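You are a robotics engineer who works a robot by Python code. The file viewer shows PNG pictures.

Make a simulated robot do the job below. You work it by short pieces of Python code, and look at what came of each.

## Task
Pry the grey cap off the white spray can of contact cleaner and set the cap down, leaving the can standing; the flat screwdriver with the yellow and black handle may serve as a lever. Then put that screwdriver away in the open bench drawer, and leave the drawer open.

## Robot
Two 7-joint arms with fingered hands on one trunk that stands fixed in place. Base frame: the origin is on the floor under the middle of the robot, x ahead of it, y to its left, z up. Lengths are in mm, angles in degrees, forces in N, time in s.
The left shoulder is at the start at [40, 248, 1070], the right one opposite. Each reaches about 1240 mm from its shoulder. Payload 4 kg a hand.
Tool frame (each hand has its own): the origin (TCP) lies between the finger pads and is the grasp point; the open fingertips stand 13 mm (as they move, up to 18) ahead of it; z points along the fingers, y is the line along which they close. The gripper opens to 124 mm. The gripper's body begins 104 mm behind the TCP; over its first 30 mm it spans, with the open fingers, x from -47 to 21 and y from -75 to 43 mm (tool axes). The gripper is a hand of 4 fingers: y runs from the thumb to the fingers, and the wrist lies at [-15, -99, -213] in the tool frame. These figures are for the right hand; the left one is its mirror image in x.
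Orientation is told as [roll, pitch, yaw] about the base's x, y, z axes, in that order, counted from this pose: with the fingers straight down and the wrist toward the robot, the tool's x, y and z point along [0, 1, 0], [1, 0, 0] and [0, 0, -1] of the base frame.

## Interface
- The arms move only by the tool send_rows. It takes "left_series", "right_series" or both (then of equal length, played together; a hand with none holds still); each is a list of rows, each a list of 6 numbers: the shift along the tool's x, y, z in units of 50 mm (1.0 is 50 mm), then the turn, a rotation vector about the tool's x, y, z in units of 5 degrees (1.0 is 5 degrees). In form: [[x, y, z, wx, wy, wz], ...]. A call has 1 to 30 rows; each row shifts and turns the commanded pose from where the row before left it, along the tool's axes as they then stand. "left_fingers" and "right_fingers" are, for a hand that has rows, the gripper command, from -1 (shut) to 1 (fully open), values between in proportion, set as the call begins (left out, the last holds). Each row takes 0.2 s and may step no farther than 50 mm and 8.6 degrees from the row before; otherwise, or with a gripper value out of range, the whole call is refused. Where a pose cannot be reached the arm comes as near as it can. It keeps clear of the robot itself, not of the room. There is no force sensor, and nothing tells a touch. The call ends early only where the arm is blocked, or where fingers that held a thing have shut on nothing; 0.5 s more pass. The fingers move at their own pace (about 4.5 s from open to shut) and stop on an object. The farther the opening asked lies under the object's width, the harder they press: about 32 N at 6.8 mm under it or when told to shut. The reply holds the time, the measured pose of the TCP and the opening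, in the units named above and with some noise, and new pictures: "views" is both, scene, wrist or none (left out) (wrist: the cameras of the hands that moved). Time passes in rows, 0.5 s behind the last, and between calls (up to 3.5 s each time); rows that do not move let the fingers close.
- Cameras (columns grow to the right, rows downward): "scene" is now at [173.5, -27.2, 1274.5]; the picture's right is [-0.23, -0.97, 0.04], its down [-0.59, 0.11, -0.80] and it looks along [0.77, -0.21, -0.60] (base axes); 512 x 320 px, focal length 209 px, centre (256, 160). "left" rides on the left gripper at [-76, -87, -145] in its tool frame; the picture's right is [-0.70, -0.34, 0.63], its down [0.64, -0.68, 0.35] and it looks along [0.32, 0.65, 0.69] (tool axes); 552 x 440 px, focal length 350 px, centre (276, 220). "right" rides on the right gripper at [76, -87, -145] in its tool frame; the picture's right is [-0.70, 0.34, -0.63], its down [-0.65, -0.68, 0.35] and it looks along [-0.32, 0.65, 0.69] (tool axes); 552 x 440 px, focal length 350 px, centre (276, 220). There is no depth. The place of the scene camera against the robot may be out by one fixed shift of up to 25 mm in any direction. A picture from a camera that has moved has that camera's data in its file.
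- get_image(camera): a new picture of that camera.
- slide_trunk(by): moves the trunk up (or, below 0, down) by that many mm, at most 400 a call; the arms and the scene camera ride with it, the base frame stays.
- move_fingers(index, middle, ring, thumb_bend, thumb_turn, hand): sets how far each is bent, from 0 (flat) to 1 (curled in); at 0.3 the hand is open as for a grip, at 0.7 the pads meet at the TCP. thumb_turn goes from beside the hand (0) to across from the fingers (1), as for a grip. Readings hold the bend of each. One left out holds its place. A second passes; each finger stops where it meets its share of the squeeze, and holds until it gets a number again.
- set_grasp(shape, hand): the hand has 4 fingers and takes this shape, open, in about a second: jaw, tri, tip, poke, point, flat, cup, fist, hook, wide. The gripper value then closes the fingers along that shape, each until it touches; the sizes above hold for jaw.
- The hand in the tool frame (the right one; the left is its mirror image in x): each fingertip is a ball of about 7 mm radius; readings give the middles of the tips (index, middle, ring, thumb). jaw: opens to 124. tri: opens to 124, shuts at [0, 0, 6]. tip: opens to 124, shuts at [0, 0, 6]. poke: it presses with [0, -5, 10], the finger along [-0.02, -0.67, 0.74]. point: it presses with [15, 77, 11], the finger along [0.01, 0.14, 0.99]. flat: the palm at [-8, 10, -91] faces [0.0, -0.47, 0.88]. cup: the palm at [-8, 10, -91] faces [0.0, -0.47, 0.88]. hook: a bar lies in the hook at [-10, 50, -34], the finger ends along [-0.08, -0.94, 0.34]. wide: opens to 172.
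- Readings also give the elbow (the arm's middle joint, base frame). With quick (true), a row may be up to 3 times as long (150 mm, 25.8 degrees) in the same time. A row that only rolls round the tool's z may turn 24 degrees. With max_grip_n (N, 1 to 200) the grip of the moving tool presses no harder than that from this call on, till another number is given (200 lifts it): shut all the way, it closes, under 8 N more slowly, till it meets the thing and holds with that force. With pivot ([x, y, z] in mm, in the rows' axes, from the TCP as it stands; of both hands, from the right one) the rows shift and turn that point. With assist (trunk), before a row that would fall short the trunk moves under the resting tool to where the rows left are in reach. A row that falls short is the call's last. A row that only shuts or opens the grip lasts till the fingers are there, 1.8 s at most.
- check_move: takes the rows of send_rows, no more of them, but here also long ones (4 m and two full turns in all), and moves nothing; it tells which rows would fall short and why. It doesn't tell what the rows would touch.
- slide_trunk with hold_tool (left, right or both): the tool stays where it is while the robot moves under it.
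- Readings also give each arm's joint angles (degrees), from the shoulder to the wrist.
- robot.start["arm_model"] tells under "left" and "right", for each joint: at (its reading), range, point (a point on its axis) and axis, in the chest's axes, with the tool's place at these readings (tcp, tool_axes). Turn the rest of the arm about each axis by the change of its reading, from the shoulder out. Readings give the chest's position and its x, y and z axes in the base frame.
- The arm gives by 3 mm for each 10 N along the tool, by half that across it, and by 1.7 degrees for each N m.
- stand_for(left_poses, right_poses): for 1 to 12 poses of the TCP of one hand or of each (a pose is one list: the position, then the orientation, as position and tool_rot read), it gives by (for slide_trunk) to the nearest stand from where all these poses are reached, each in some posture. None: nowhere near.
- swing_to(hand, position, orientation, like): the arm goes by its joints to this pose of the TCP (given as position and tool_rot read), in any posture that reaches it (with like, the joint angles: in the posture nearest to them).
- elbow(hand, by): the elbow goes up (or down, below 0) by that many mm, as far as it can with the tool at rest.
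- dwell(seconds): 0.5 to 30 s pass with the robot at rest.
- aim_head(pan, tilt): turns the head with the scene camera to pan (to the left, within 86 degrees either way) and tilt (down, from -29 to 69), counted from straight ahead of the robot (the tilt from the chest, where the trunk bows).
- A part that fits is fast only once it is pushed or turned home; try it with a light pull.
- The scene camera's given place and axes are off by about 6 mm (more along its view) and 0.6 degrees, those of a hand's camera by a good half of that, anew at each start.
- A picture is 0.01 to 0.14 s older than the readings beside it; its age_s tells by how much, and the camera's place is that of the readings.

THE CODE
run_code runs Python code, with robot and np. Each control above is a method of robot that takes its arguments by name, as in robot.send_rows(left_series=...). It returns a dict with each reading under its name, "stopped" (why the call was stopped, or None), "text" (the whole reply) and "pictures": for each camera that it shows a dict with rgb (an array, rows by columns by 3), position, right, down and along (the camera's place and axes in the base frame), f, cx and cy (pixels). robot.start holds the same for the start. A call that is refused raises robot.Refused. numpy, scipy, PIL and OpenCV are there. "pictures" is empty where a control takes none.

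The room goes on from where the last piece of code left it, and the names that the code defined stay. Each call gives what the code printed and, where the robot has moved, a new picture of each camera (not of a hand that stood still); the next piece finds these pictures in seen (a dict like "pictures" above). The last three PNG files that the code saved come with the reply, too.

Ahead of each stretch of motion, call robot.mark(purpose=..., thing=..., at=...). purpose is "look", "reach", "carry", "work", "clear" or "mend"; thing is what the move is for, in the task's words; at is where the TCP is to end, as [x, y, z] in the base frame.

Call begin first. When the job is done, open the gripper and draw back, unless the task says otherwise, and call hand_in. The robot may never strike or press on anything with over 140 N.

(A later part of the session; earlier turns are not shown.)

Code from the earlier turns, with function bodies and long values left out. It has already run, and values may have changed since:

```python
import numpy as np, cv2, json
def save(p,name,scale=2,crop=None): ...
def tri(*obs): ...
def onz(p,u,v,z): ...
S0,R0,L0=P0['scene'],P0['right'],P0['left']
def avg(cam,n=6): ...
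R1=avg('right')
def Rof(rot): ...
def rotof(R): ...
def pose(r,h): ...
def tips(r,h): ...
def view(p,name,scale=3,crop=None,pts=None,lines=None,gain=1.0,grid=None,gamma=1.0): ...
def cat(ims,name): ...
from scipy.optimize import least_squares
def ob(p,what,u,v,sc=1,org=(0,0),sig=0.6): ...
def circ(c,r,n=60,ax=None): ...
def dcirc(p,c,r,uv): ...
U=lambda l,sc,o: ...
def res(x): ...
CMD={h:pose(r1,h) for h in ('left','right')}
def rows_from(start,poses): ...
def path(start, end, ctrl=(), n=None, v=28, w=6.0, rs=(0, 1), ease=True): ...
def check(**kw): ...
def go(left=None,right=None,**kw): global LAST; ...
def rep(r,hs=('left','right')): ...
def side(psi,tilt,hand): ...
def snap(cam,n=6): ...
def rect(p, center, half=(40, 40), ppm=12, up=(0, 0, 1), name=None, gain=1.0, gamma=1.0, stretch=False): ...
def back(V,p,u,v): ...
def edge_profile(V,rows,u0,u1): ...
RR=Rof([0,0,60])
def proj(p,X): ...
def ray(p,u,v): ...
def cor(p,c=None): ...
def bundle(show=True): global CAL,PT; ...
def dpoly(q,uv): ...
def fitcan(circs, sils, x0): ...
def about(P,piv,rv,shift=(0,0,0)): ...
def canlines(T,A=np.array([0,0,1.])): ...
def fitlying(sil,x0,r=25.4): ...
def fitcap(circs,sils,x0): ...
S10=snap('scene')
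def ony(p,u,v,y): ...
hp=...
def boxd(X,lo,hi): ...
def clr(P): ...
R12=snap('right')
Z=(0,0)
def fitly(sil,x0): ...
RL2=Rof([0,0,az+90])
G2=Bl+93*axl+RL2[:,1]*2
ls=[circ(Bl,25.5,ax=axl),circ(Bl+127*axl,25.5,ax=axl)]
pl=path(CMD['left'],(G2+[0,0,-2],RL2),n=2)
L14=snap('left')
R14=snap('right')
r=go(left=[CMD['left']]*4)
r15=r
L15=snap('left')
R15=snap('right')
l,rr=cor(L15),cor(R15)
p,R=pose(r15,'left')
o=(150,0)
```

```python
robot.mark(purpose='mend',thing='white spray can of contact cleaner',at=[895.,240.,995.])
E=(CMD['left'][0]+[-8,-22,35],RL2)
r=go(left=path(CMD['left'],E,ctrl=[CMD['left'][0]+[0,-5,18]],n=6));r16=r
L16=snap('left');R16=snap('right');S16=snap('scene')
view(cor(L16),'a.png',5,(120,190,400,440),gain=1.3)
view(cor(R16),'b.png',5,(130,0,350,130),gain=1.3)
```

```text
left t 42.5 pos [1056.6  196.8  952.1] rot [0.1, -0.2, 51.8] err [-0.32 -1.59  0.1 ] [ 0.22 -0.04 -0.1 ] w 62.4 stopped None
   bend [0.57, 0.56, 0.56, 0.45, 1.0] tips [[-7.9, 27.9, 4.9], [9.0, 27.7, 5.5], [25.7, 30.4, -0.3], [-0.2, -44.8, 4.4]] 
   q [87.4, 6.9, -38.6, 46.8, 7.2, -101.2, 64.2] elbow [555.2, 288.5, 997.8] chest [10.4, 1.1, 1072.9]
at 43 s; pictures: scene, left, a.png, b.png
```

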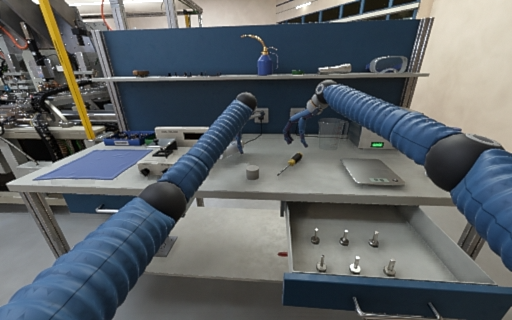

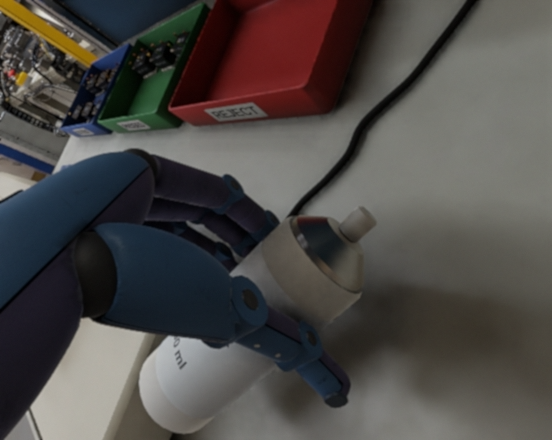

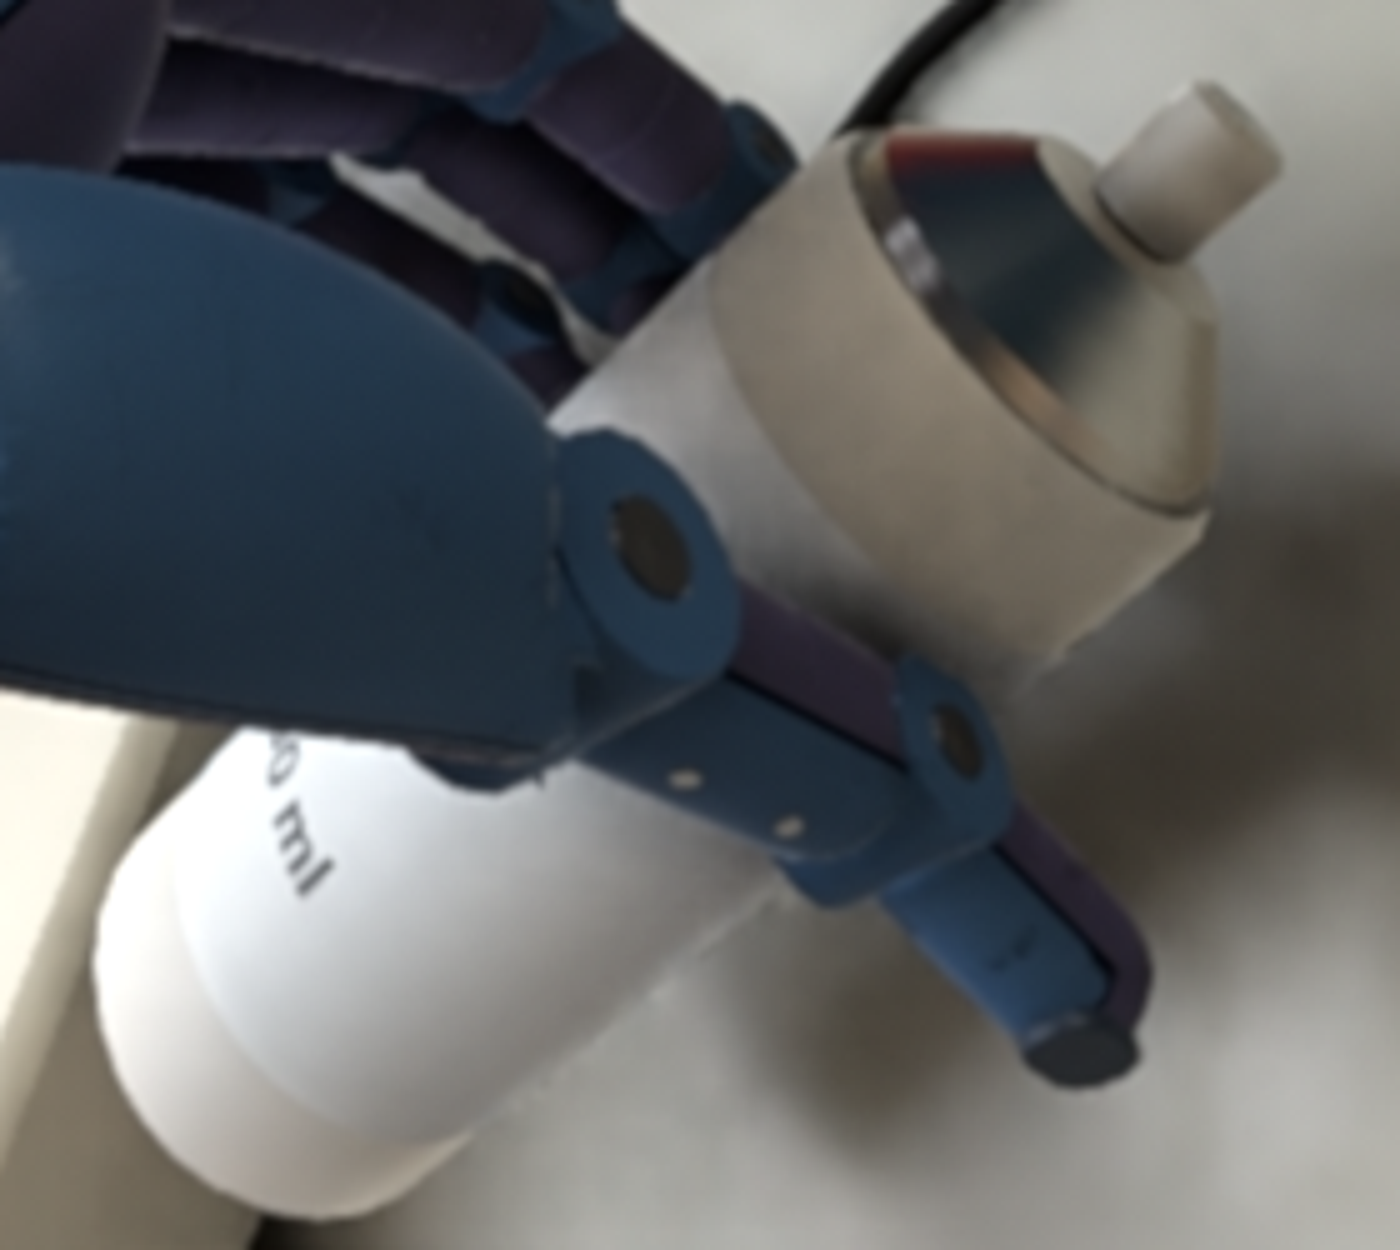

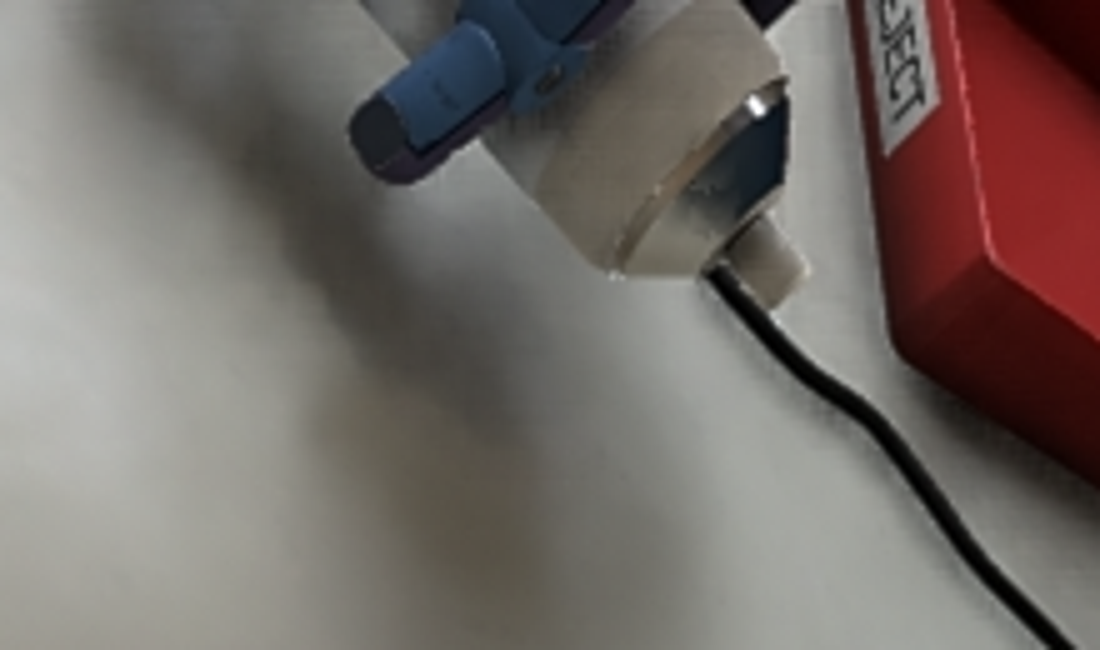

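```python
RL3=side(0,4,'left')
canb_t=np.array([93,-4,-6.]);cana_t=np.array([-1,0.0,-0.07]);cana_t/=np.linalg.norm(cana_t)
canpts=np.r_[circ(canb_t,26,16,cana_t),circ(canb_t+60*cana_t,26,16,cana_t),circ(canb_t+130*cana_t,26,16,cana_t)]
P3=np.array([885,226,922.])-RL3@canb_t
pl=path(CMD['left'],(P3,RL3),ctrl=[(1040,175,1030),(950,185,1035)],n=29,rs=(0.0,1.0))
def clr2(P):
    X=P[0]+canpts@P[1].T;H=P[0]+hp@P[1].T;W=P[0]+P[1]@[15,-99,-213];C=P[0]+P[1]@[-76,-87,-145]
    return np.r_[X[:,2].min(),min(boxd(X,(868,299,900),(1066,560,963)),boxd(X,(1041,299,900),(1066,560,1051))),clr(P),boxd(np.r_[X,H],(855,75,900),(905,125,942)),W,C].round(0)
for P in pl[::2]:print(clr2(P))
print(np.abs(np.linalg.norm(np.array(rows_from(CMD['left'],pl))[:,3:],axis=1)).max()*5)
print(check(left=pl))
```

```text
[ 934.   28.   22.  110.  979.  130. 1167. 1060.   83. 1101.]
[ 936.   32.   23.  108.  964.  130. 1172. 1050.   84. 1113.]
[ 939.   37.   24.  107.  944.  130. 1176. 1036.   85. 1126.]
[ 942.   43.   26.  101.  920.  130. 1179. 1018.   87. 1139.]
[ 945.   49.   35.   91.  891.  129. 1178.  995.   90. 1152.]
[ 946.   54.   46.   82.  860.  129. 1173.  968.   93. 1161.]
[ 945.   57.   56.   74.  827.  129. 1163.  937.   98. 1165.]
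[ 943.   59.   56.   67.  796.  129. 1147.  906.  103. 1165.]
[ 939.   60.   53.   64.  767.  129. 1128.  875.  109. 1161.]
[ 936.   60.   49.   63.  742.  129. 1107.  846.  116. 1153.]
[ 932.   58.   43.   64.  722.  129. 1084.  820.  123. 1142.]
[ 928.   56.   36.   66.  706.  130. 1063.  798.  129. 1130.]
[ 926.   53.   28.   69.  695.  130. 1043.  781.  134. 1119.]
[ 923.   50.   21.   73.  688.  130. 1026.  767.  139. 1108.]
[ 922.   47.   16.   75.  684.  131. 1014.  758.  143. 1100.]
4.067249494674769
every row is in reach
left fingertips at the last pose, as now bent (base frame): [[902.0, 255.0, 1022.0], [901.0, 256.0, 1005.0], [895.0, 258.0, 989.0], [902.0, 183.0, 1014.0]]
at 43 s; pictures: scene
```

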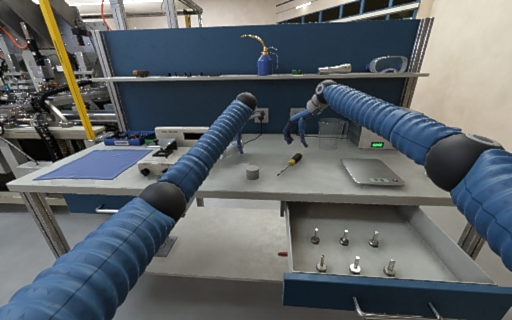

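```python
pl=path(CMD['left'],(P3,RL3),ctrl=[(1040,175,1030),(950,185,1035)],n=22,rs=(0.0,1.0))
robot.mark(purpose='mend',thing='white spray can of contact cleaner',at=[float(x) for x in P3-[0,0,20]])
r=go(left=pl);r17=r
L17=snap('left');R17=snap('right');S17=snap('scene')
view(cor(L17),'a.png',5,(120,190,400,440),gain=1.1)
view(cor(S17),'c.png',14,(180,120,270,195),gain=1.1)
```

```text
left t 48.0 pos [ 896.5  229.  1015.9] rot [-86.0, 0.1, 89.8] err [-0.97 -1.    1.55] [-0.1  0.  -0.2] w 61.2 stopped None
   bend [0.57, 0.56, 0.56, 0.45, 1.0] tips [[-7.9, 28.2, 4.8], [9.5, 28.2, 6.4], [25.0, 30.7, 0.8], [0.5, -45.9, 5.2]] 
   q [52.4, 20.0, -32.9, 107.9, -36.5, -89.5, 138.3] elbow [409.7, 408.1, 732.3] chest [7.1, -0.3, 1073.4]
at 48 s; pictures: scene, left, a.png, c.png
```

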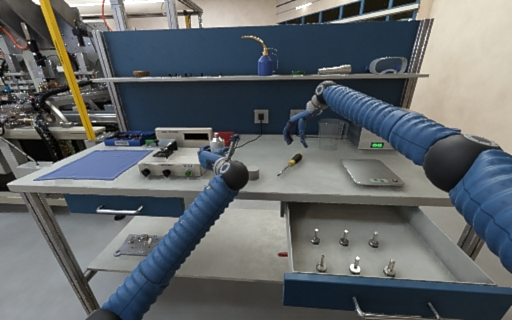

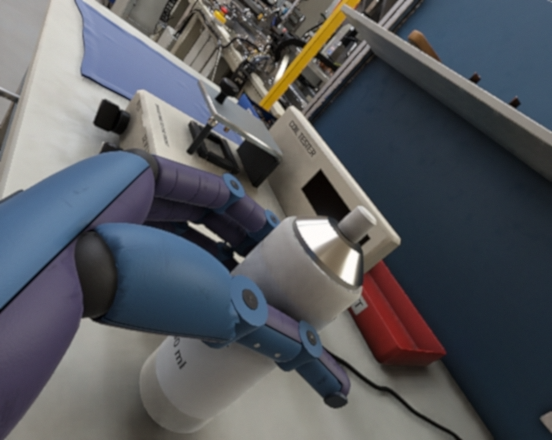

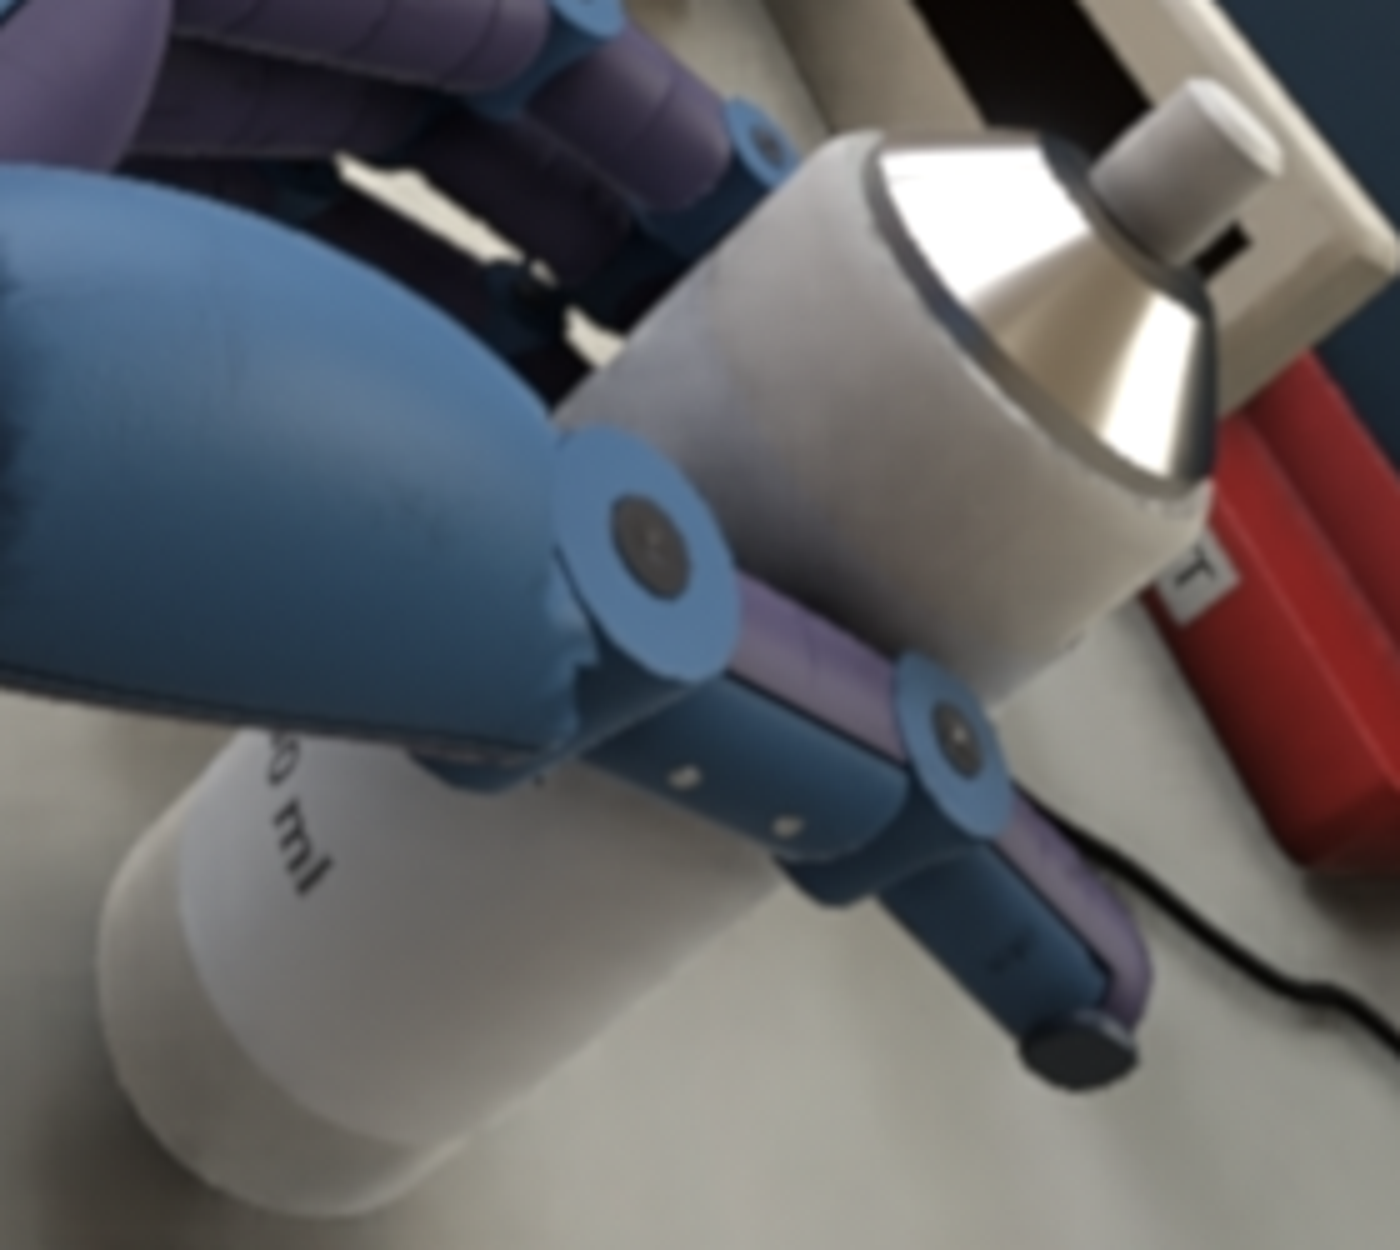

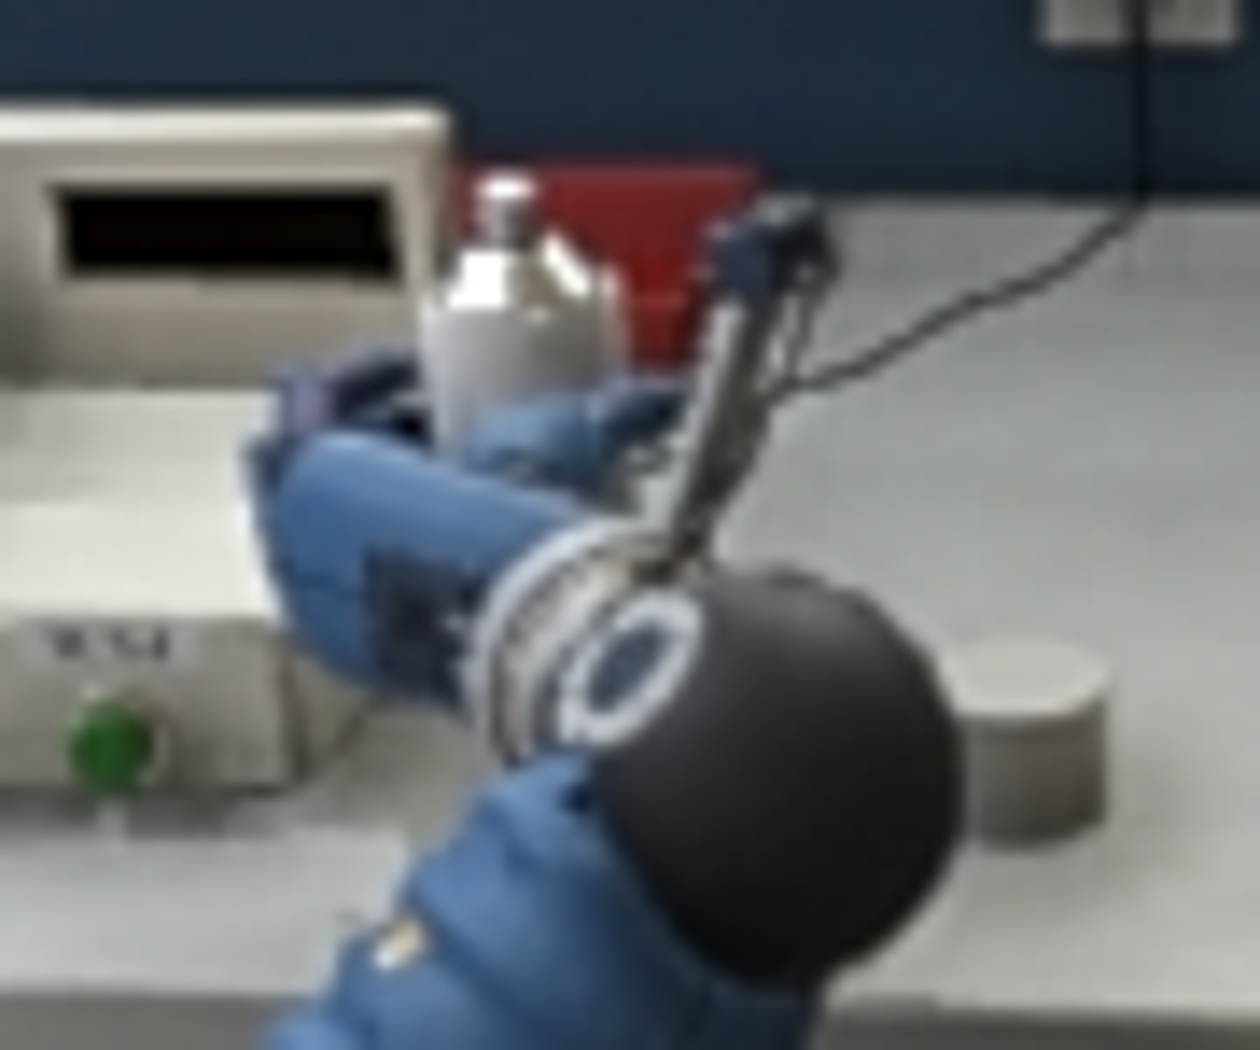

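```python
def fitheld(p,P,sil,basec,noz,rimc):
    pos,R=P
    def geo(x):
        b=pos+R@x[:3];a=R@np.array([-100,x[3],x[4]]);return b,a/np.linalg.norm(a)
    def res(x):
        b,a=geo(x);out=[[(x[5]-154.5)/1.0,(x[6]-25.5)/0.2]]
        for w in sil:
            o,d=ray(p,*w);n=np.cross(d,a);n/=np.linalg.norm(n);out.append([(abs(n@(o-b))-x[6])*1.8])
        out.append(dpoly(proj(p,circ(b,x[6]-0.3,120,a)),basec))
        out.append(proj(p,b+a*x[5])[0]-noz)
        return np.concatenate(out)
    f=least_squares(res,[93,-4,-8,0,-3,154.5,25.5]);b,a=geo(f.x);print(f.x,np.sqrt(np.mean(f.fun**2)),'base',b,'axis',a*100);return f.x,b,a
o=(120,190)
x15=fitheld(cor(L15),pose(r15,'left'),U([(560,400),(700,268),(815,165),(200,738),(1190,572),(1010,710),(770,880),(600,1010),(400,1165)],5,o),U([(80,880),(68,960),(105,1085),(190,1178),(290,1210)],5,o),U((1254,135),5,o),None)
x17=fitheld(cor(L17),pose(r17,'left'),U([(560,410),(680,285),(815,160),(240,740),(1185,562),(1010,692),(770,893),(600,1035),(450,1150)],5,o),U([(112,890),(98,970),(135,1090),(220,1182),(325,1217)],5,o),U((1236,123),5,o),None)
print(tri((cor(L17),*U((1236,123),5,o)),(cor(S17),*U((505,187),14,(180,120)))))
```

```text
[ 92.69  -1.81 -10.46  -0.99  -3.46 153.84  25.65] 0.6278091434799992 base [990.56 274.06 926.92] axis [ 78.04 -62.44   3.29]
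[ 91.9   -3.26  -6.45   1.35  -6.29 153.92  25.63] 0.6511177478050004 base [883.64 225.63 924.68] axis [ 0.71  1.52 99.99]
(array([ 888.56,  230.73, 1077.88]), [0.3, 0.3])
at 48 s; pictures: none, as the robot has not moved
```

```python
b=x17[1];a=np.array([0.03,0.02,1]);a/=np.linalg.norm(a)
E=about(CMD['left'],b,np.cross(a,[0,0,1.]),(2,2,-22.5));print(E[0],clr(E))
robot.mark(purpose='mend',thing='white spray can of contact cleaner',at=[float(x) for x in E[0]])
r=go(left=path(CMD['left'],E,n=7,rs=(0,0.6)));r18=r
L18=snap('left');S18=snap('scene')
view(cor(L18),'a.png',5,(120,190,400,440),gain=1.1)
view(cor(S18),'c.png',14,(180,120,270,195),gain=1.1)
```

```text
[896.78 230.2  992.3 ] 0.0
left t 49.7 pos [896.  228.1 992.7] rot [-87.6, -1.1, 89.9] err [-0.78 -2.1   0.4 ] [-0.04  0.12 -0.11] w 60.9 stopped None
   bend [0.56, 0.56, 0.56, 0.45, 1.0] tips [[-7.9, 28.2, 4.8], [9.5, 28.2, 6.4], [25.0, 30.7, 0.8], [0.0, -44.6, 4.7]] 
   q [50.3, 20.5, -33.6, 107.5, -39.3, -87.1, 140.6] elbow [391.9, 410.4, 723.7] chest [6.8, -0.4, 1073.5]
at 50 s; pictures: scene, left, a.png, c.png
```

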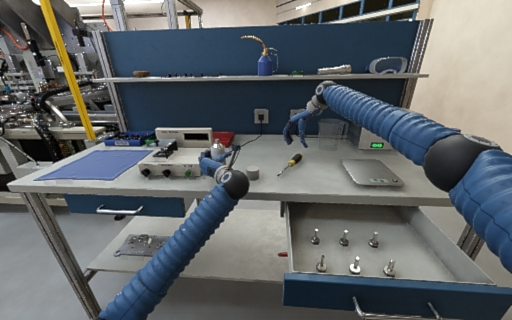

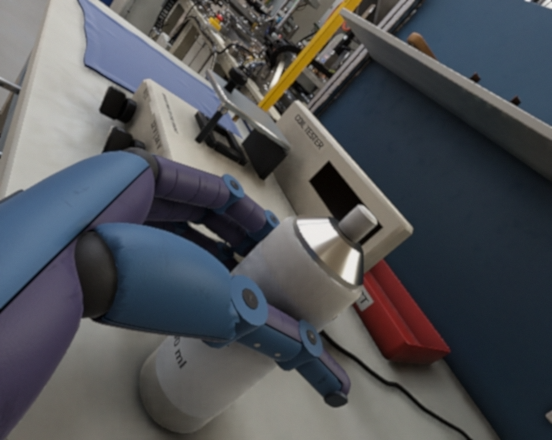

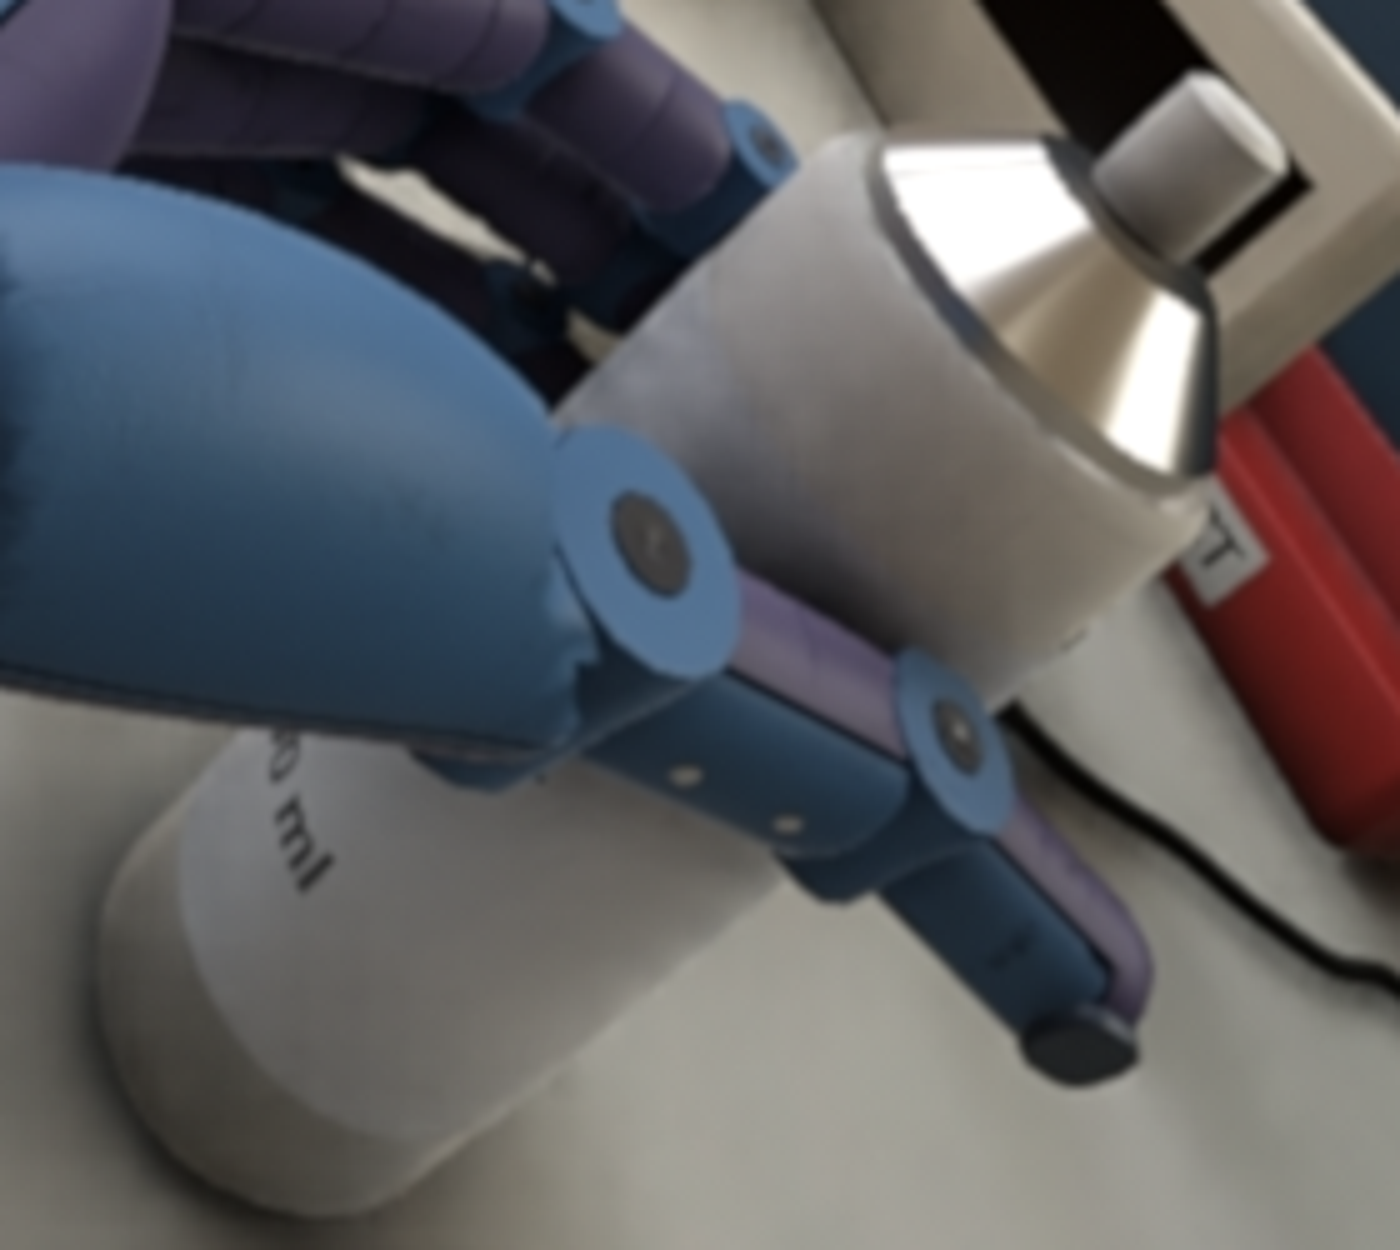

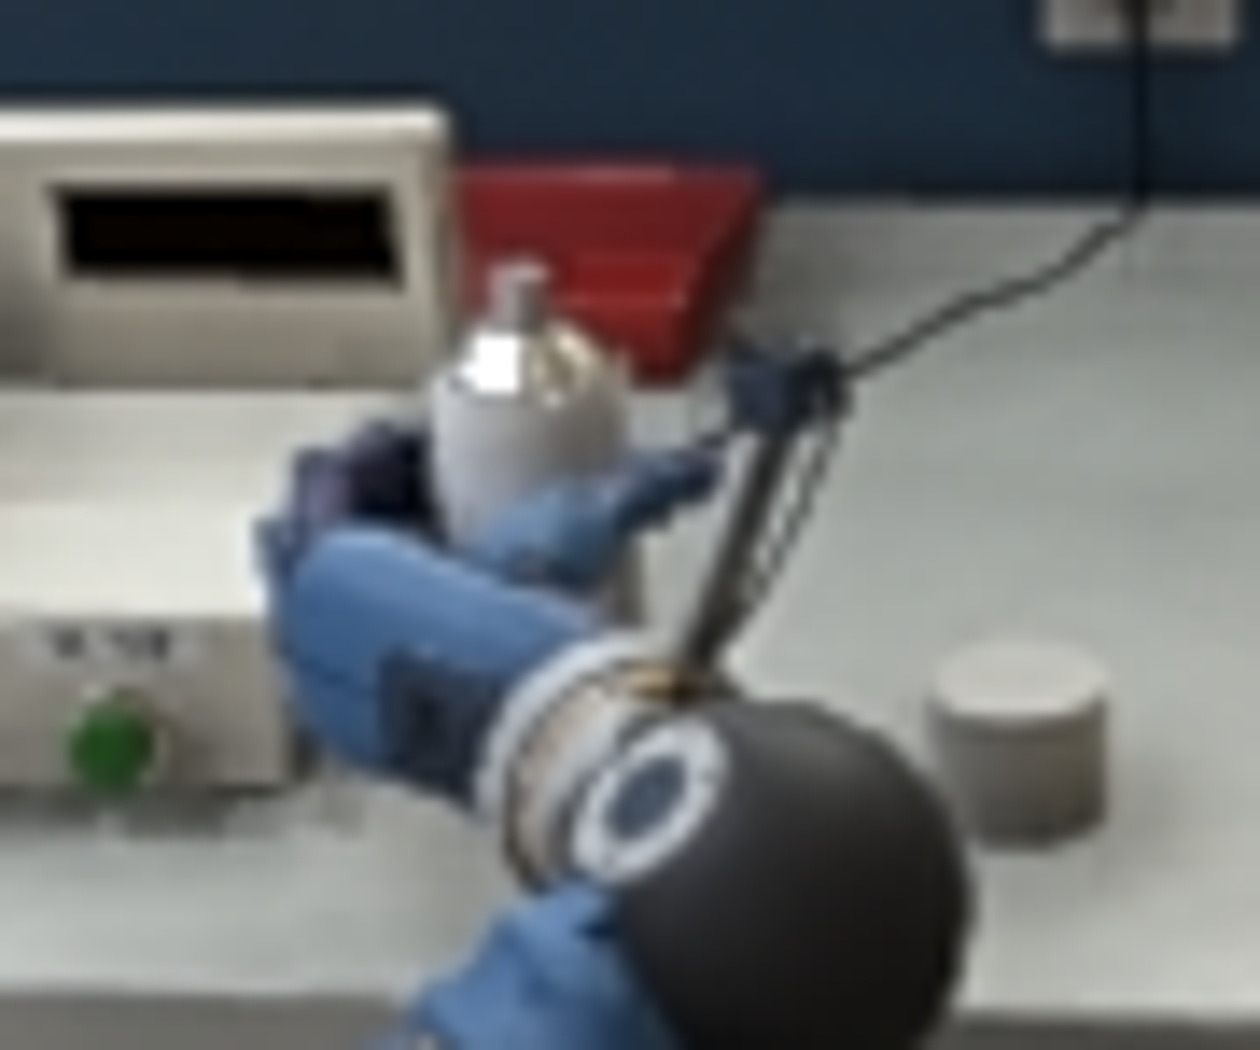

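```python
robot.mark(purpose='clear',thing='white spray can of contact cleaner',at=[770.,240.,1030.])
P=CMD['left']
r=go(left=[P]*6,left_fingers=0.5);r19=r
L19=snap('left');S19=snap('scene')
view(cor(L19),'a.png',4,(120,170,400,440),gain=1.1)
view(cor(S19),'c.png',10,(180,120,270,195),gain=1.1)
```

```text
left t 52.9 pos [897.2 227.5 992.3] rot [-87.5, -1.1, 89.9] err [ 0.42 -2.7   0.  ] [-0.04  0.22 -0.11] w 95.1 stopped None
   bend [0.4, 0.4, 0.4, 0.39, 0.99] tips [[-8.6, 52.9, 4.7], [9.4, 53.5, 5.4], [25.0, 54.9, -0.9], [-0.8, -54.3, 3.7]] 
   q [50.3, 20.4, -33.6, 107.4, -39.2, -87.2, 140.6] elbow [395.5, 411.1, 720.4] chest [6.9, -0.4, 1073.4]
at 53 s; pictures: scene, left, a.png, c.png
```

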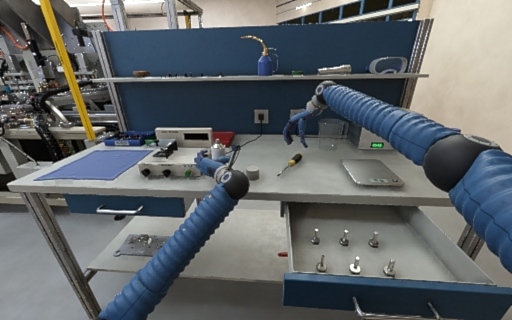

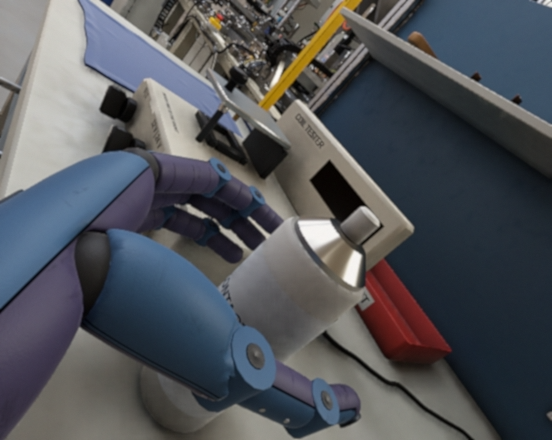

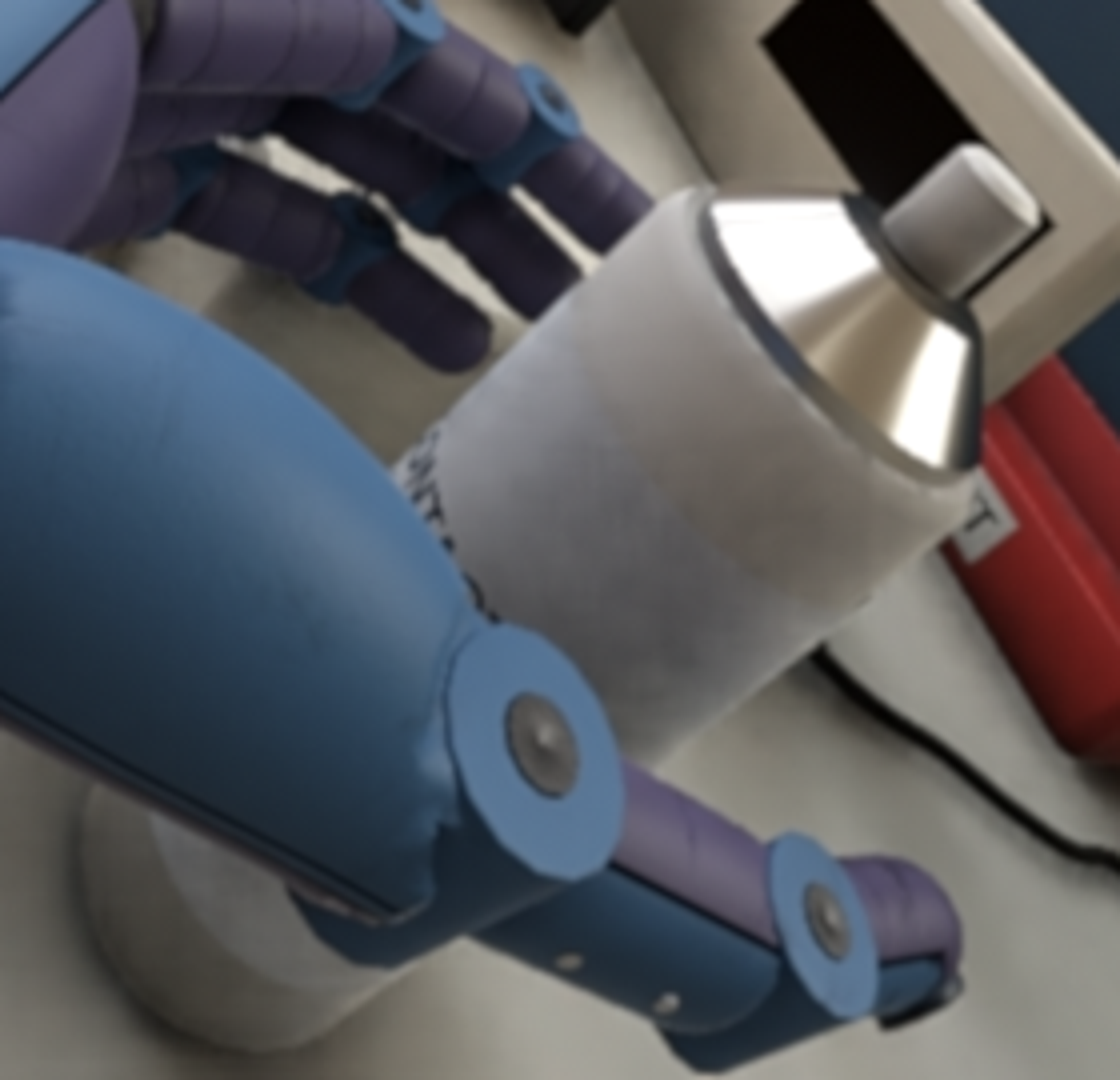

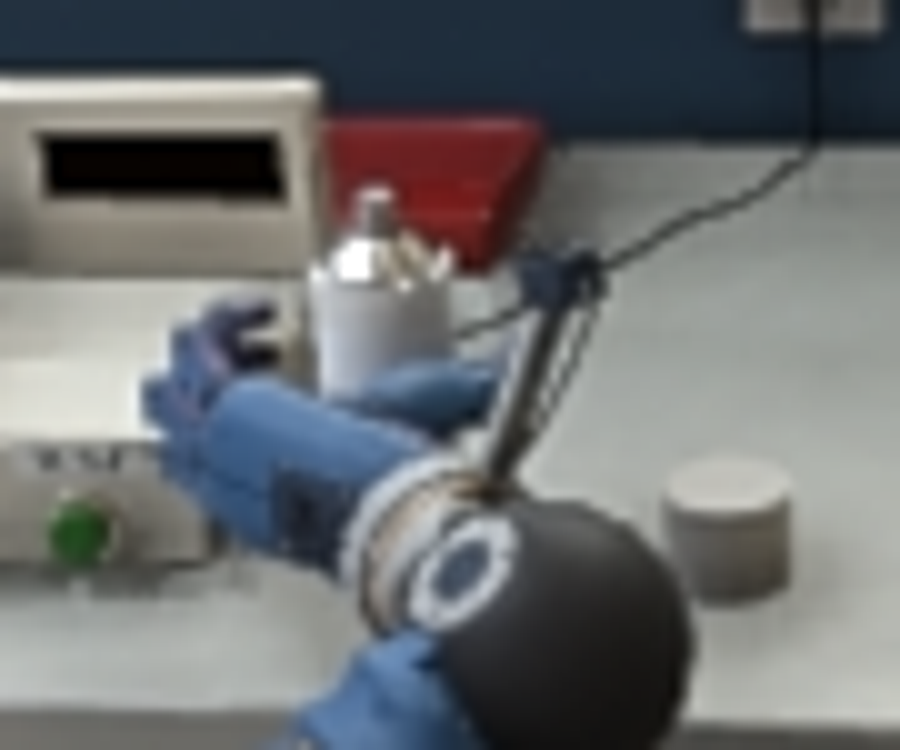

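```python
R19=snap('right');rr=cor(R19);r0=cor(R1)
def plane(p,a,b):
    o,d1=ray(p,*a);_,d2=ray(p,*b);n=np.cross(d1,d2);return o,n/np.linalg.norm(n)
def onplane(p,uv,pl_):
    o,d=ray(p,*uv);return o+d*((pl_[0]-o)@pl_[1])/(d@pl_[1])
pl_=plane(cor(R12),(0,449/2.5),(300/2.5,657/2.5))
for w in [(100,340),(742,277),(890,268),(1222,230)]:print(onplane(cor(R0),U(w,8,(65,85)),pl_))
print(onplane(cor(S10),U((1072,657),10,(170,110)),pl_))
view(rr,'a.png',7,(90,230,260,400),gain=1.6)
view(r0,'b.png',9,(140,90,235,140),gain=1.5)
view(cor(S19),'c.png',6,(270,185,512,320))
```

```text
[908.17   7.56 882.3 ]
[1001.23  -51.72  897.08]
[1033.39  -68.09  893.22]
[1093.27 -109.58  910.  ]
[899.89   3.83 900.58]
at 53 s; pictures: a.png, b.png, c.png
```

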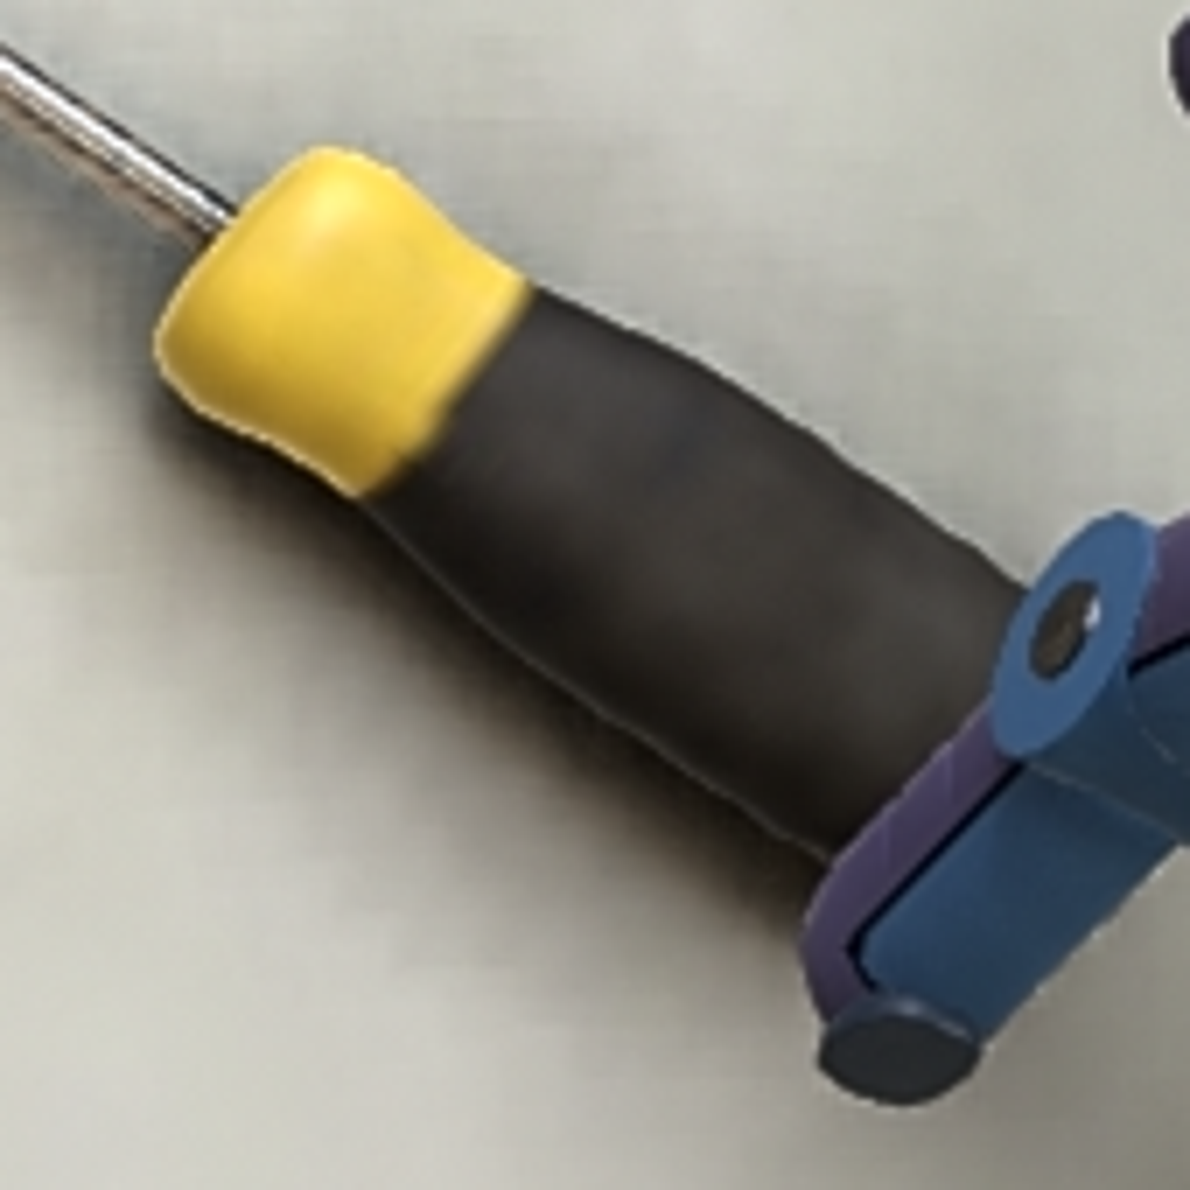

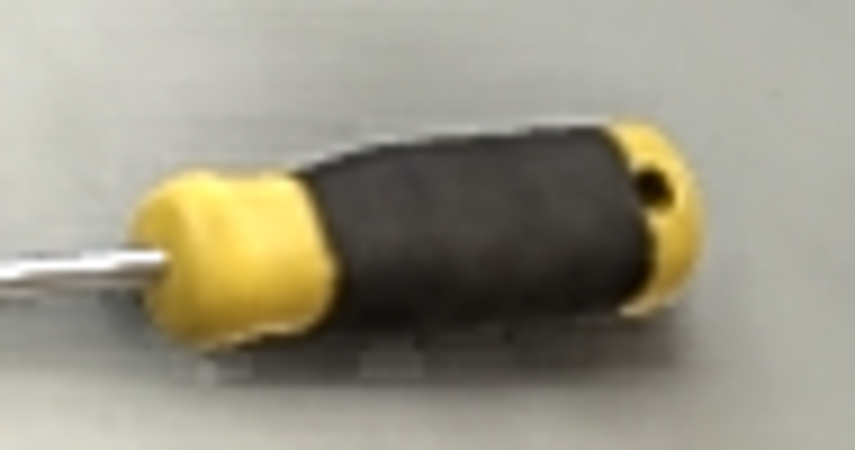

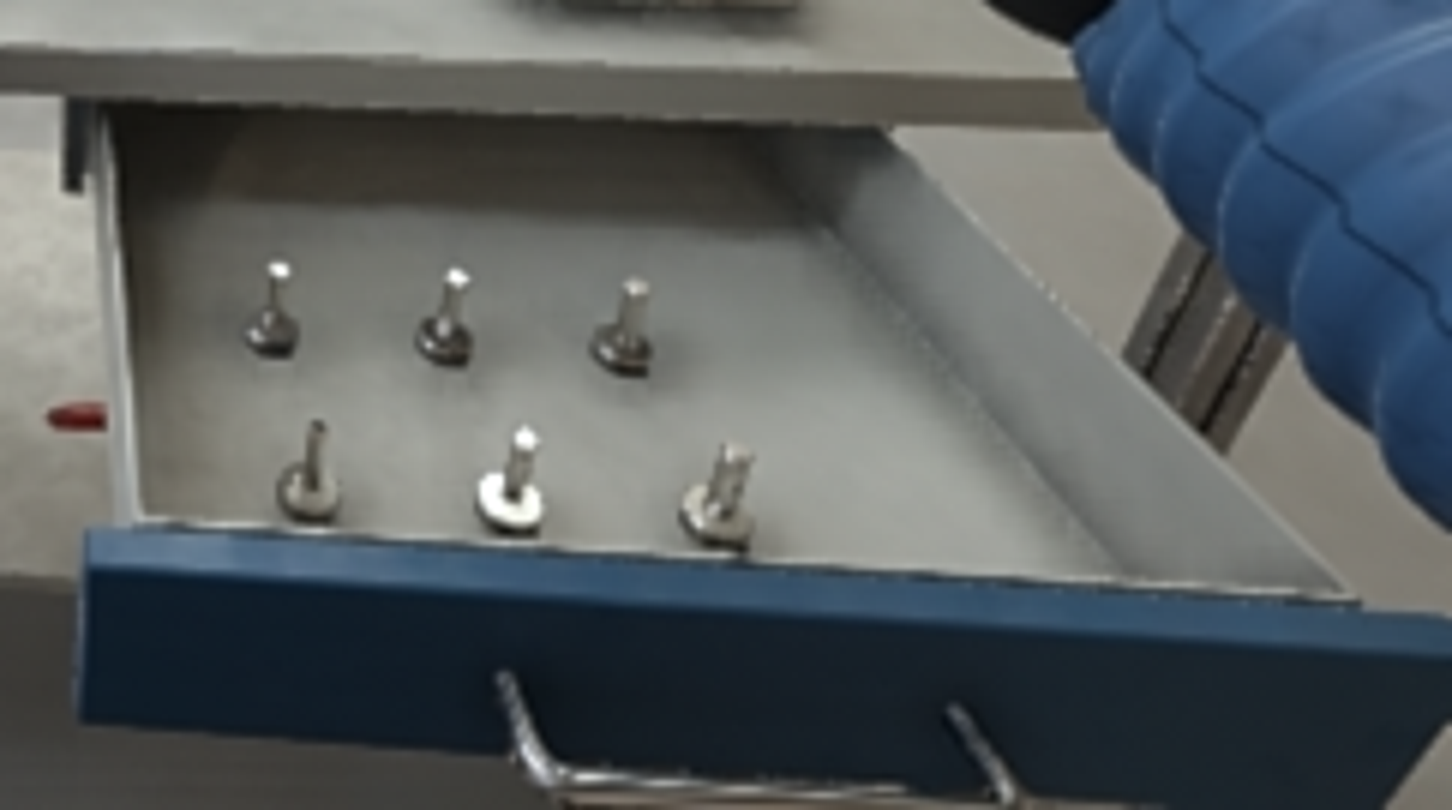

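```python
o=(90,230)
for a,b,z in [((240,213),(213,242),915),((535,285),(357,500),916),((700,360),(490,632),917),((985,552),(790,835),917.5)]:
    A,B=onz(rr,*U(a,7,o),z),onz(rr,*U(b,7,o),z);print((A+B)/2,abs((A-B)@RR[:,1]))
print(onz(cor(R12),0,449/2.5,912),onz(cor(R0),*U((1222,230),8,(65,85)),918),onz(cor(R0),*U((100,340),8,(65,85)),910),onz(cor(S10),*U((1072,657),10,(170,110)),910))
RD=Rof([0,0,88])
print(check(right=[(np.array([1032,-77,917.]),RR),(np.array([1032,-77,1000.]),RR),(np.array([705,-385,980.]),RD),(np.array([705,-385,795.]),RD)]))
```

```text
[986.72 -51.48 915.  ] 3.6361316803611032
[1008.07  -64.45  916.  ] 26.5277390712329
[1023.12  -73.02  917.  ] 33.44496367816856
[1055.18  -90.57  917.5 ] 35.24856553062943
[917.72 -11.49 912.  ] [1084.09 -109.55  918.  ] [889.93   0.33 910.  ] [882.33   4.18 910.  ]
every row is in reach
right fingertips at the last pose, as now bent (base frame): [[697.0, -346.0, 791.0], [714.0, -347.0, 790.0], [730.0, -347.0, 795.0], [702.0, -424.0, 789.0]]
at 53 s; pictures: scene
```

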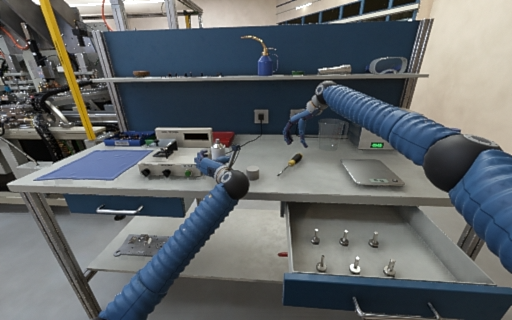

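```python
GS=np.array([1028.8,-75.0,917.]);RS=Rof([0,0,60.3])
P=CMD['left'];EL=(P[0]+[-135,35,35],side(-12,5,'left'))
pl=path(P,EL,ctrl=[P[0]+[-90,-3,8]],n=10,rs=(0.45,1))
pr=path(CMD['right'],(GS,RS),ctrl=[GS+[0,0,50]],n=10)
t=check(left=pl);print(t);assert t.startswith('every')
robot.mark(purpose='reach',thing='flat screwdriver with the yellow and black handle',at=[float(x) for x in GS])
r=go(left=pl,right=pr);r20=r
L20=snap('left');R20=snap('right');S20=snap('scene')
p,R=pose(r,'right')
view(cor(R20),'b.png',2.5,gain=1.4,lines=[np.array([p+R@[160,0,0],p+R@[-60,0,0]])],pts=tips(r,'right'))
view(cor(S20),'c.png',8,(170,100,340,200),gain=1.1)
```

```text
every row is in reach
left fingertips at the last pose, as now bent (base frame): [[778.0, 314.0, 1035.0], [777.0, 315.0, 1018.0], [770.0, 317.0, 1003.0], [754.0, 210.0, 1027.0]]
left t 55.3 pos [ 760.4  264.4 1028.8] rot [-84.8, 0.2, 78.2] err [-1.38 -0.8   1.5 ] [-0.15  0.24  0.2 ] w 95.1 stopped None
   bend [0.4, 0.4, 0.4, 0.39, 0.99] tips [[-8.6, 52.9, 4.7], [9.4, 53.5, 5.4], [25.0, 54.9, -0.9], [-0.8, -54.3, 3.7]] 
   q [42.7, 30.9, -26.0, 130.4, -22.2, -89.8, 132.2] elbow [324.4, 502.6, 712.2] chest [7.8, 0.4, 1072.6]
right t 55.3 pos [1028.3  -75.3  917.3] rot [0.2, 0.2, 60.3] err [-0.5 -0.3  0.3] [-0.07  0.27 -0.  ] w 61.6 stopped None
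   bend [0.5, 0.5, 0.5, 0.5, 1.0] tips [[8.6, 37.7, 3.8], [-8.6, 38.4, 5.2], [-25.2, 38.9, 0.3], [0.0, -38.7, 5.7]] 
   q [99.3, 16.8, -81.5, 45.4, 104.8, -65.6, -35.2] elbow [549.6, -361.1, 1083.6] chest [7.8, 0.4, 1072.6]
at 55 s; pictures: scene, right, left, b.png, c.png
```

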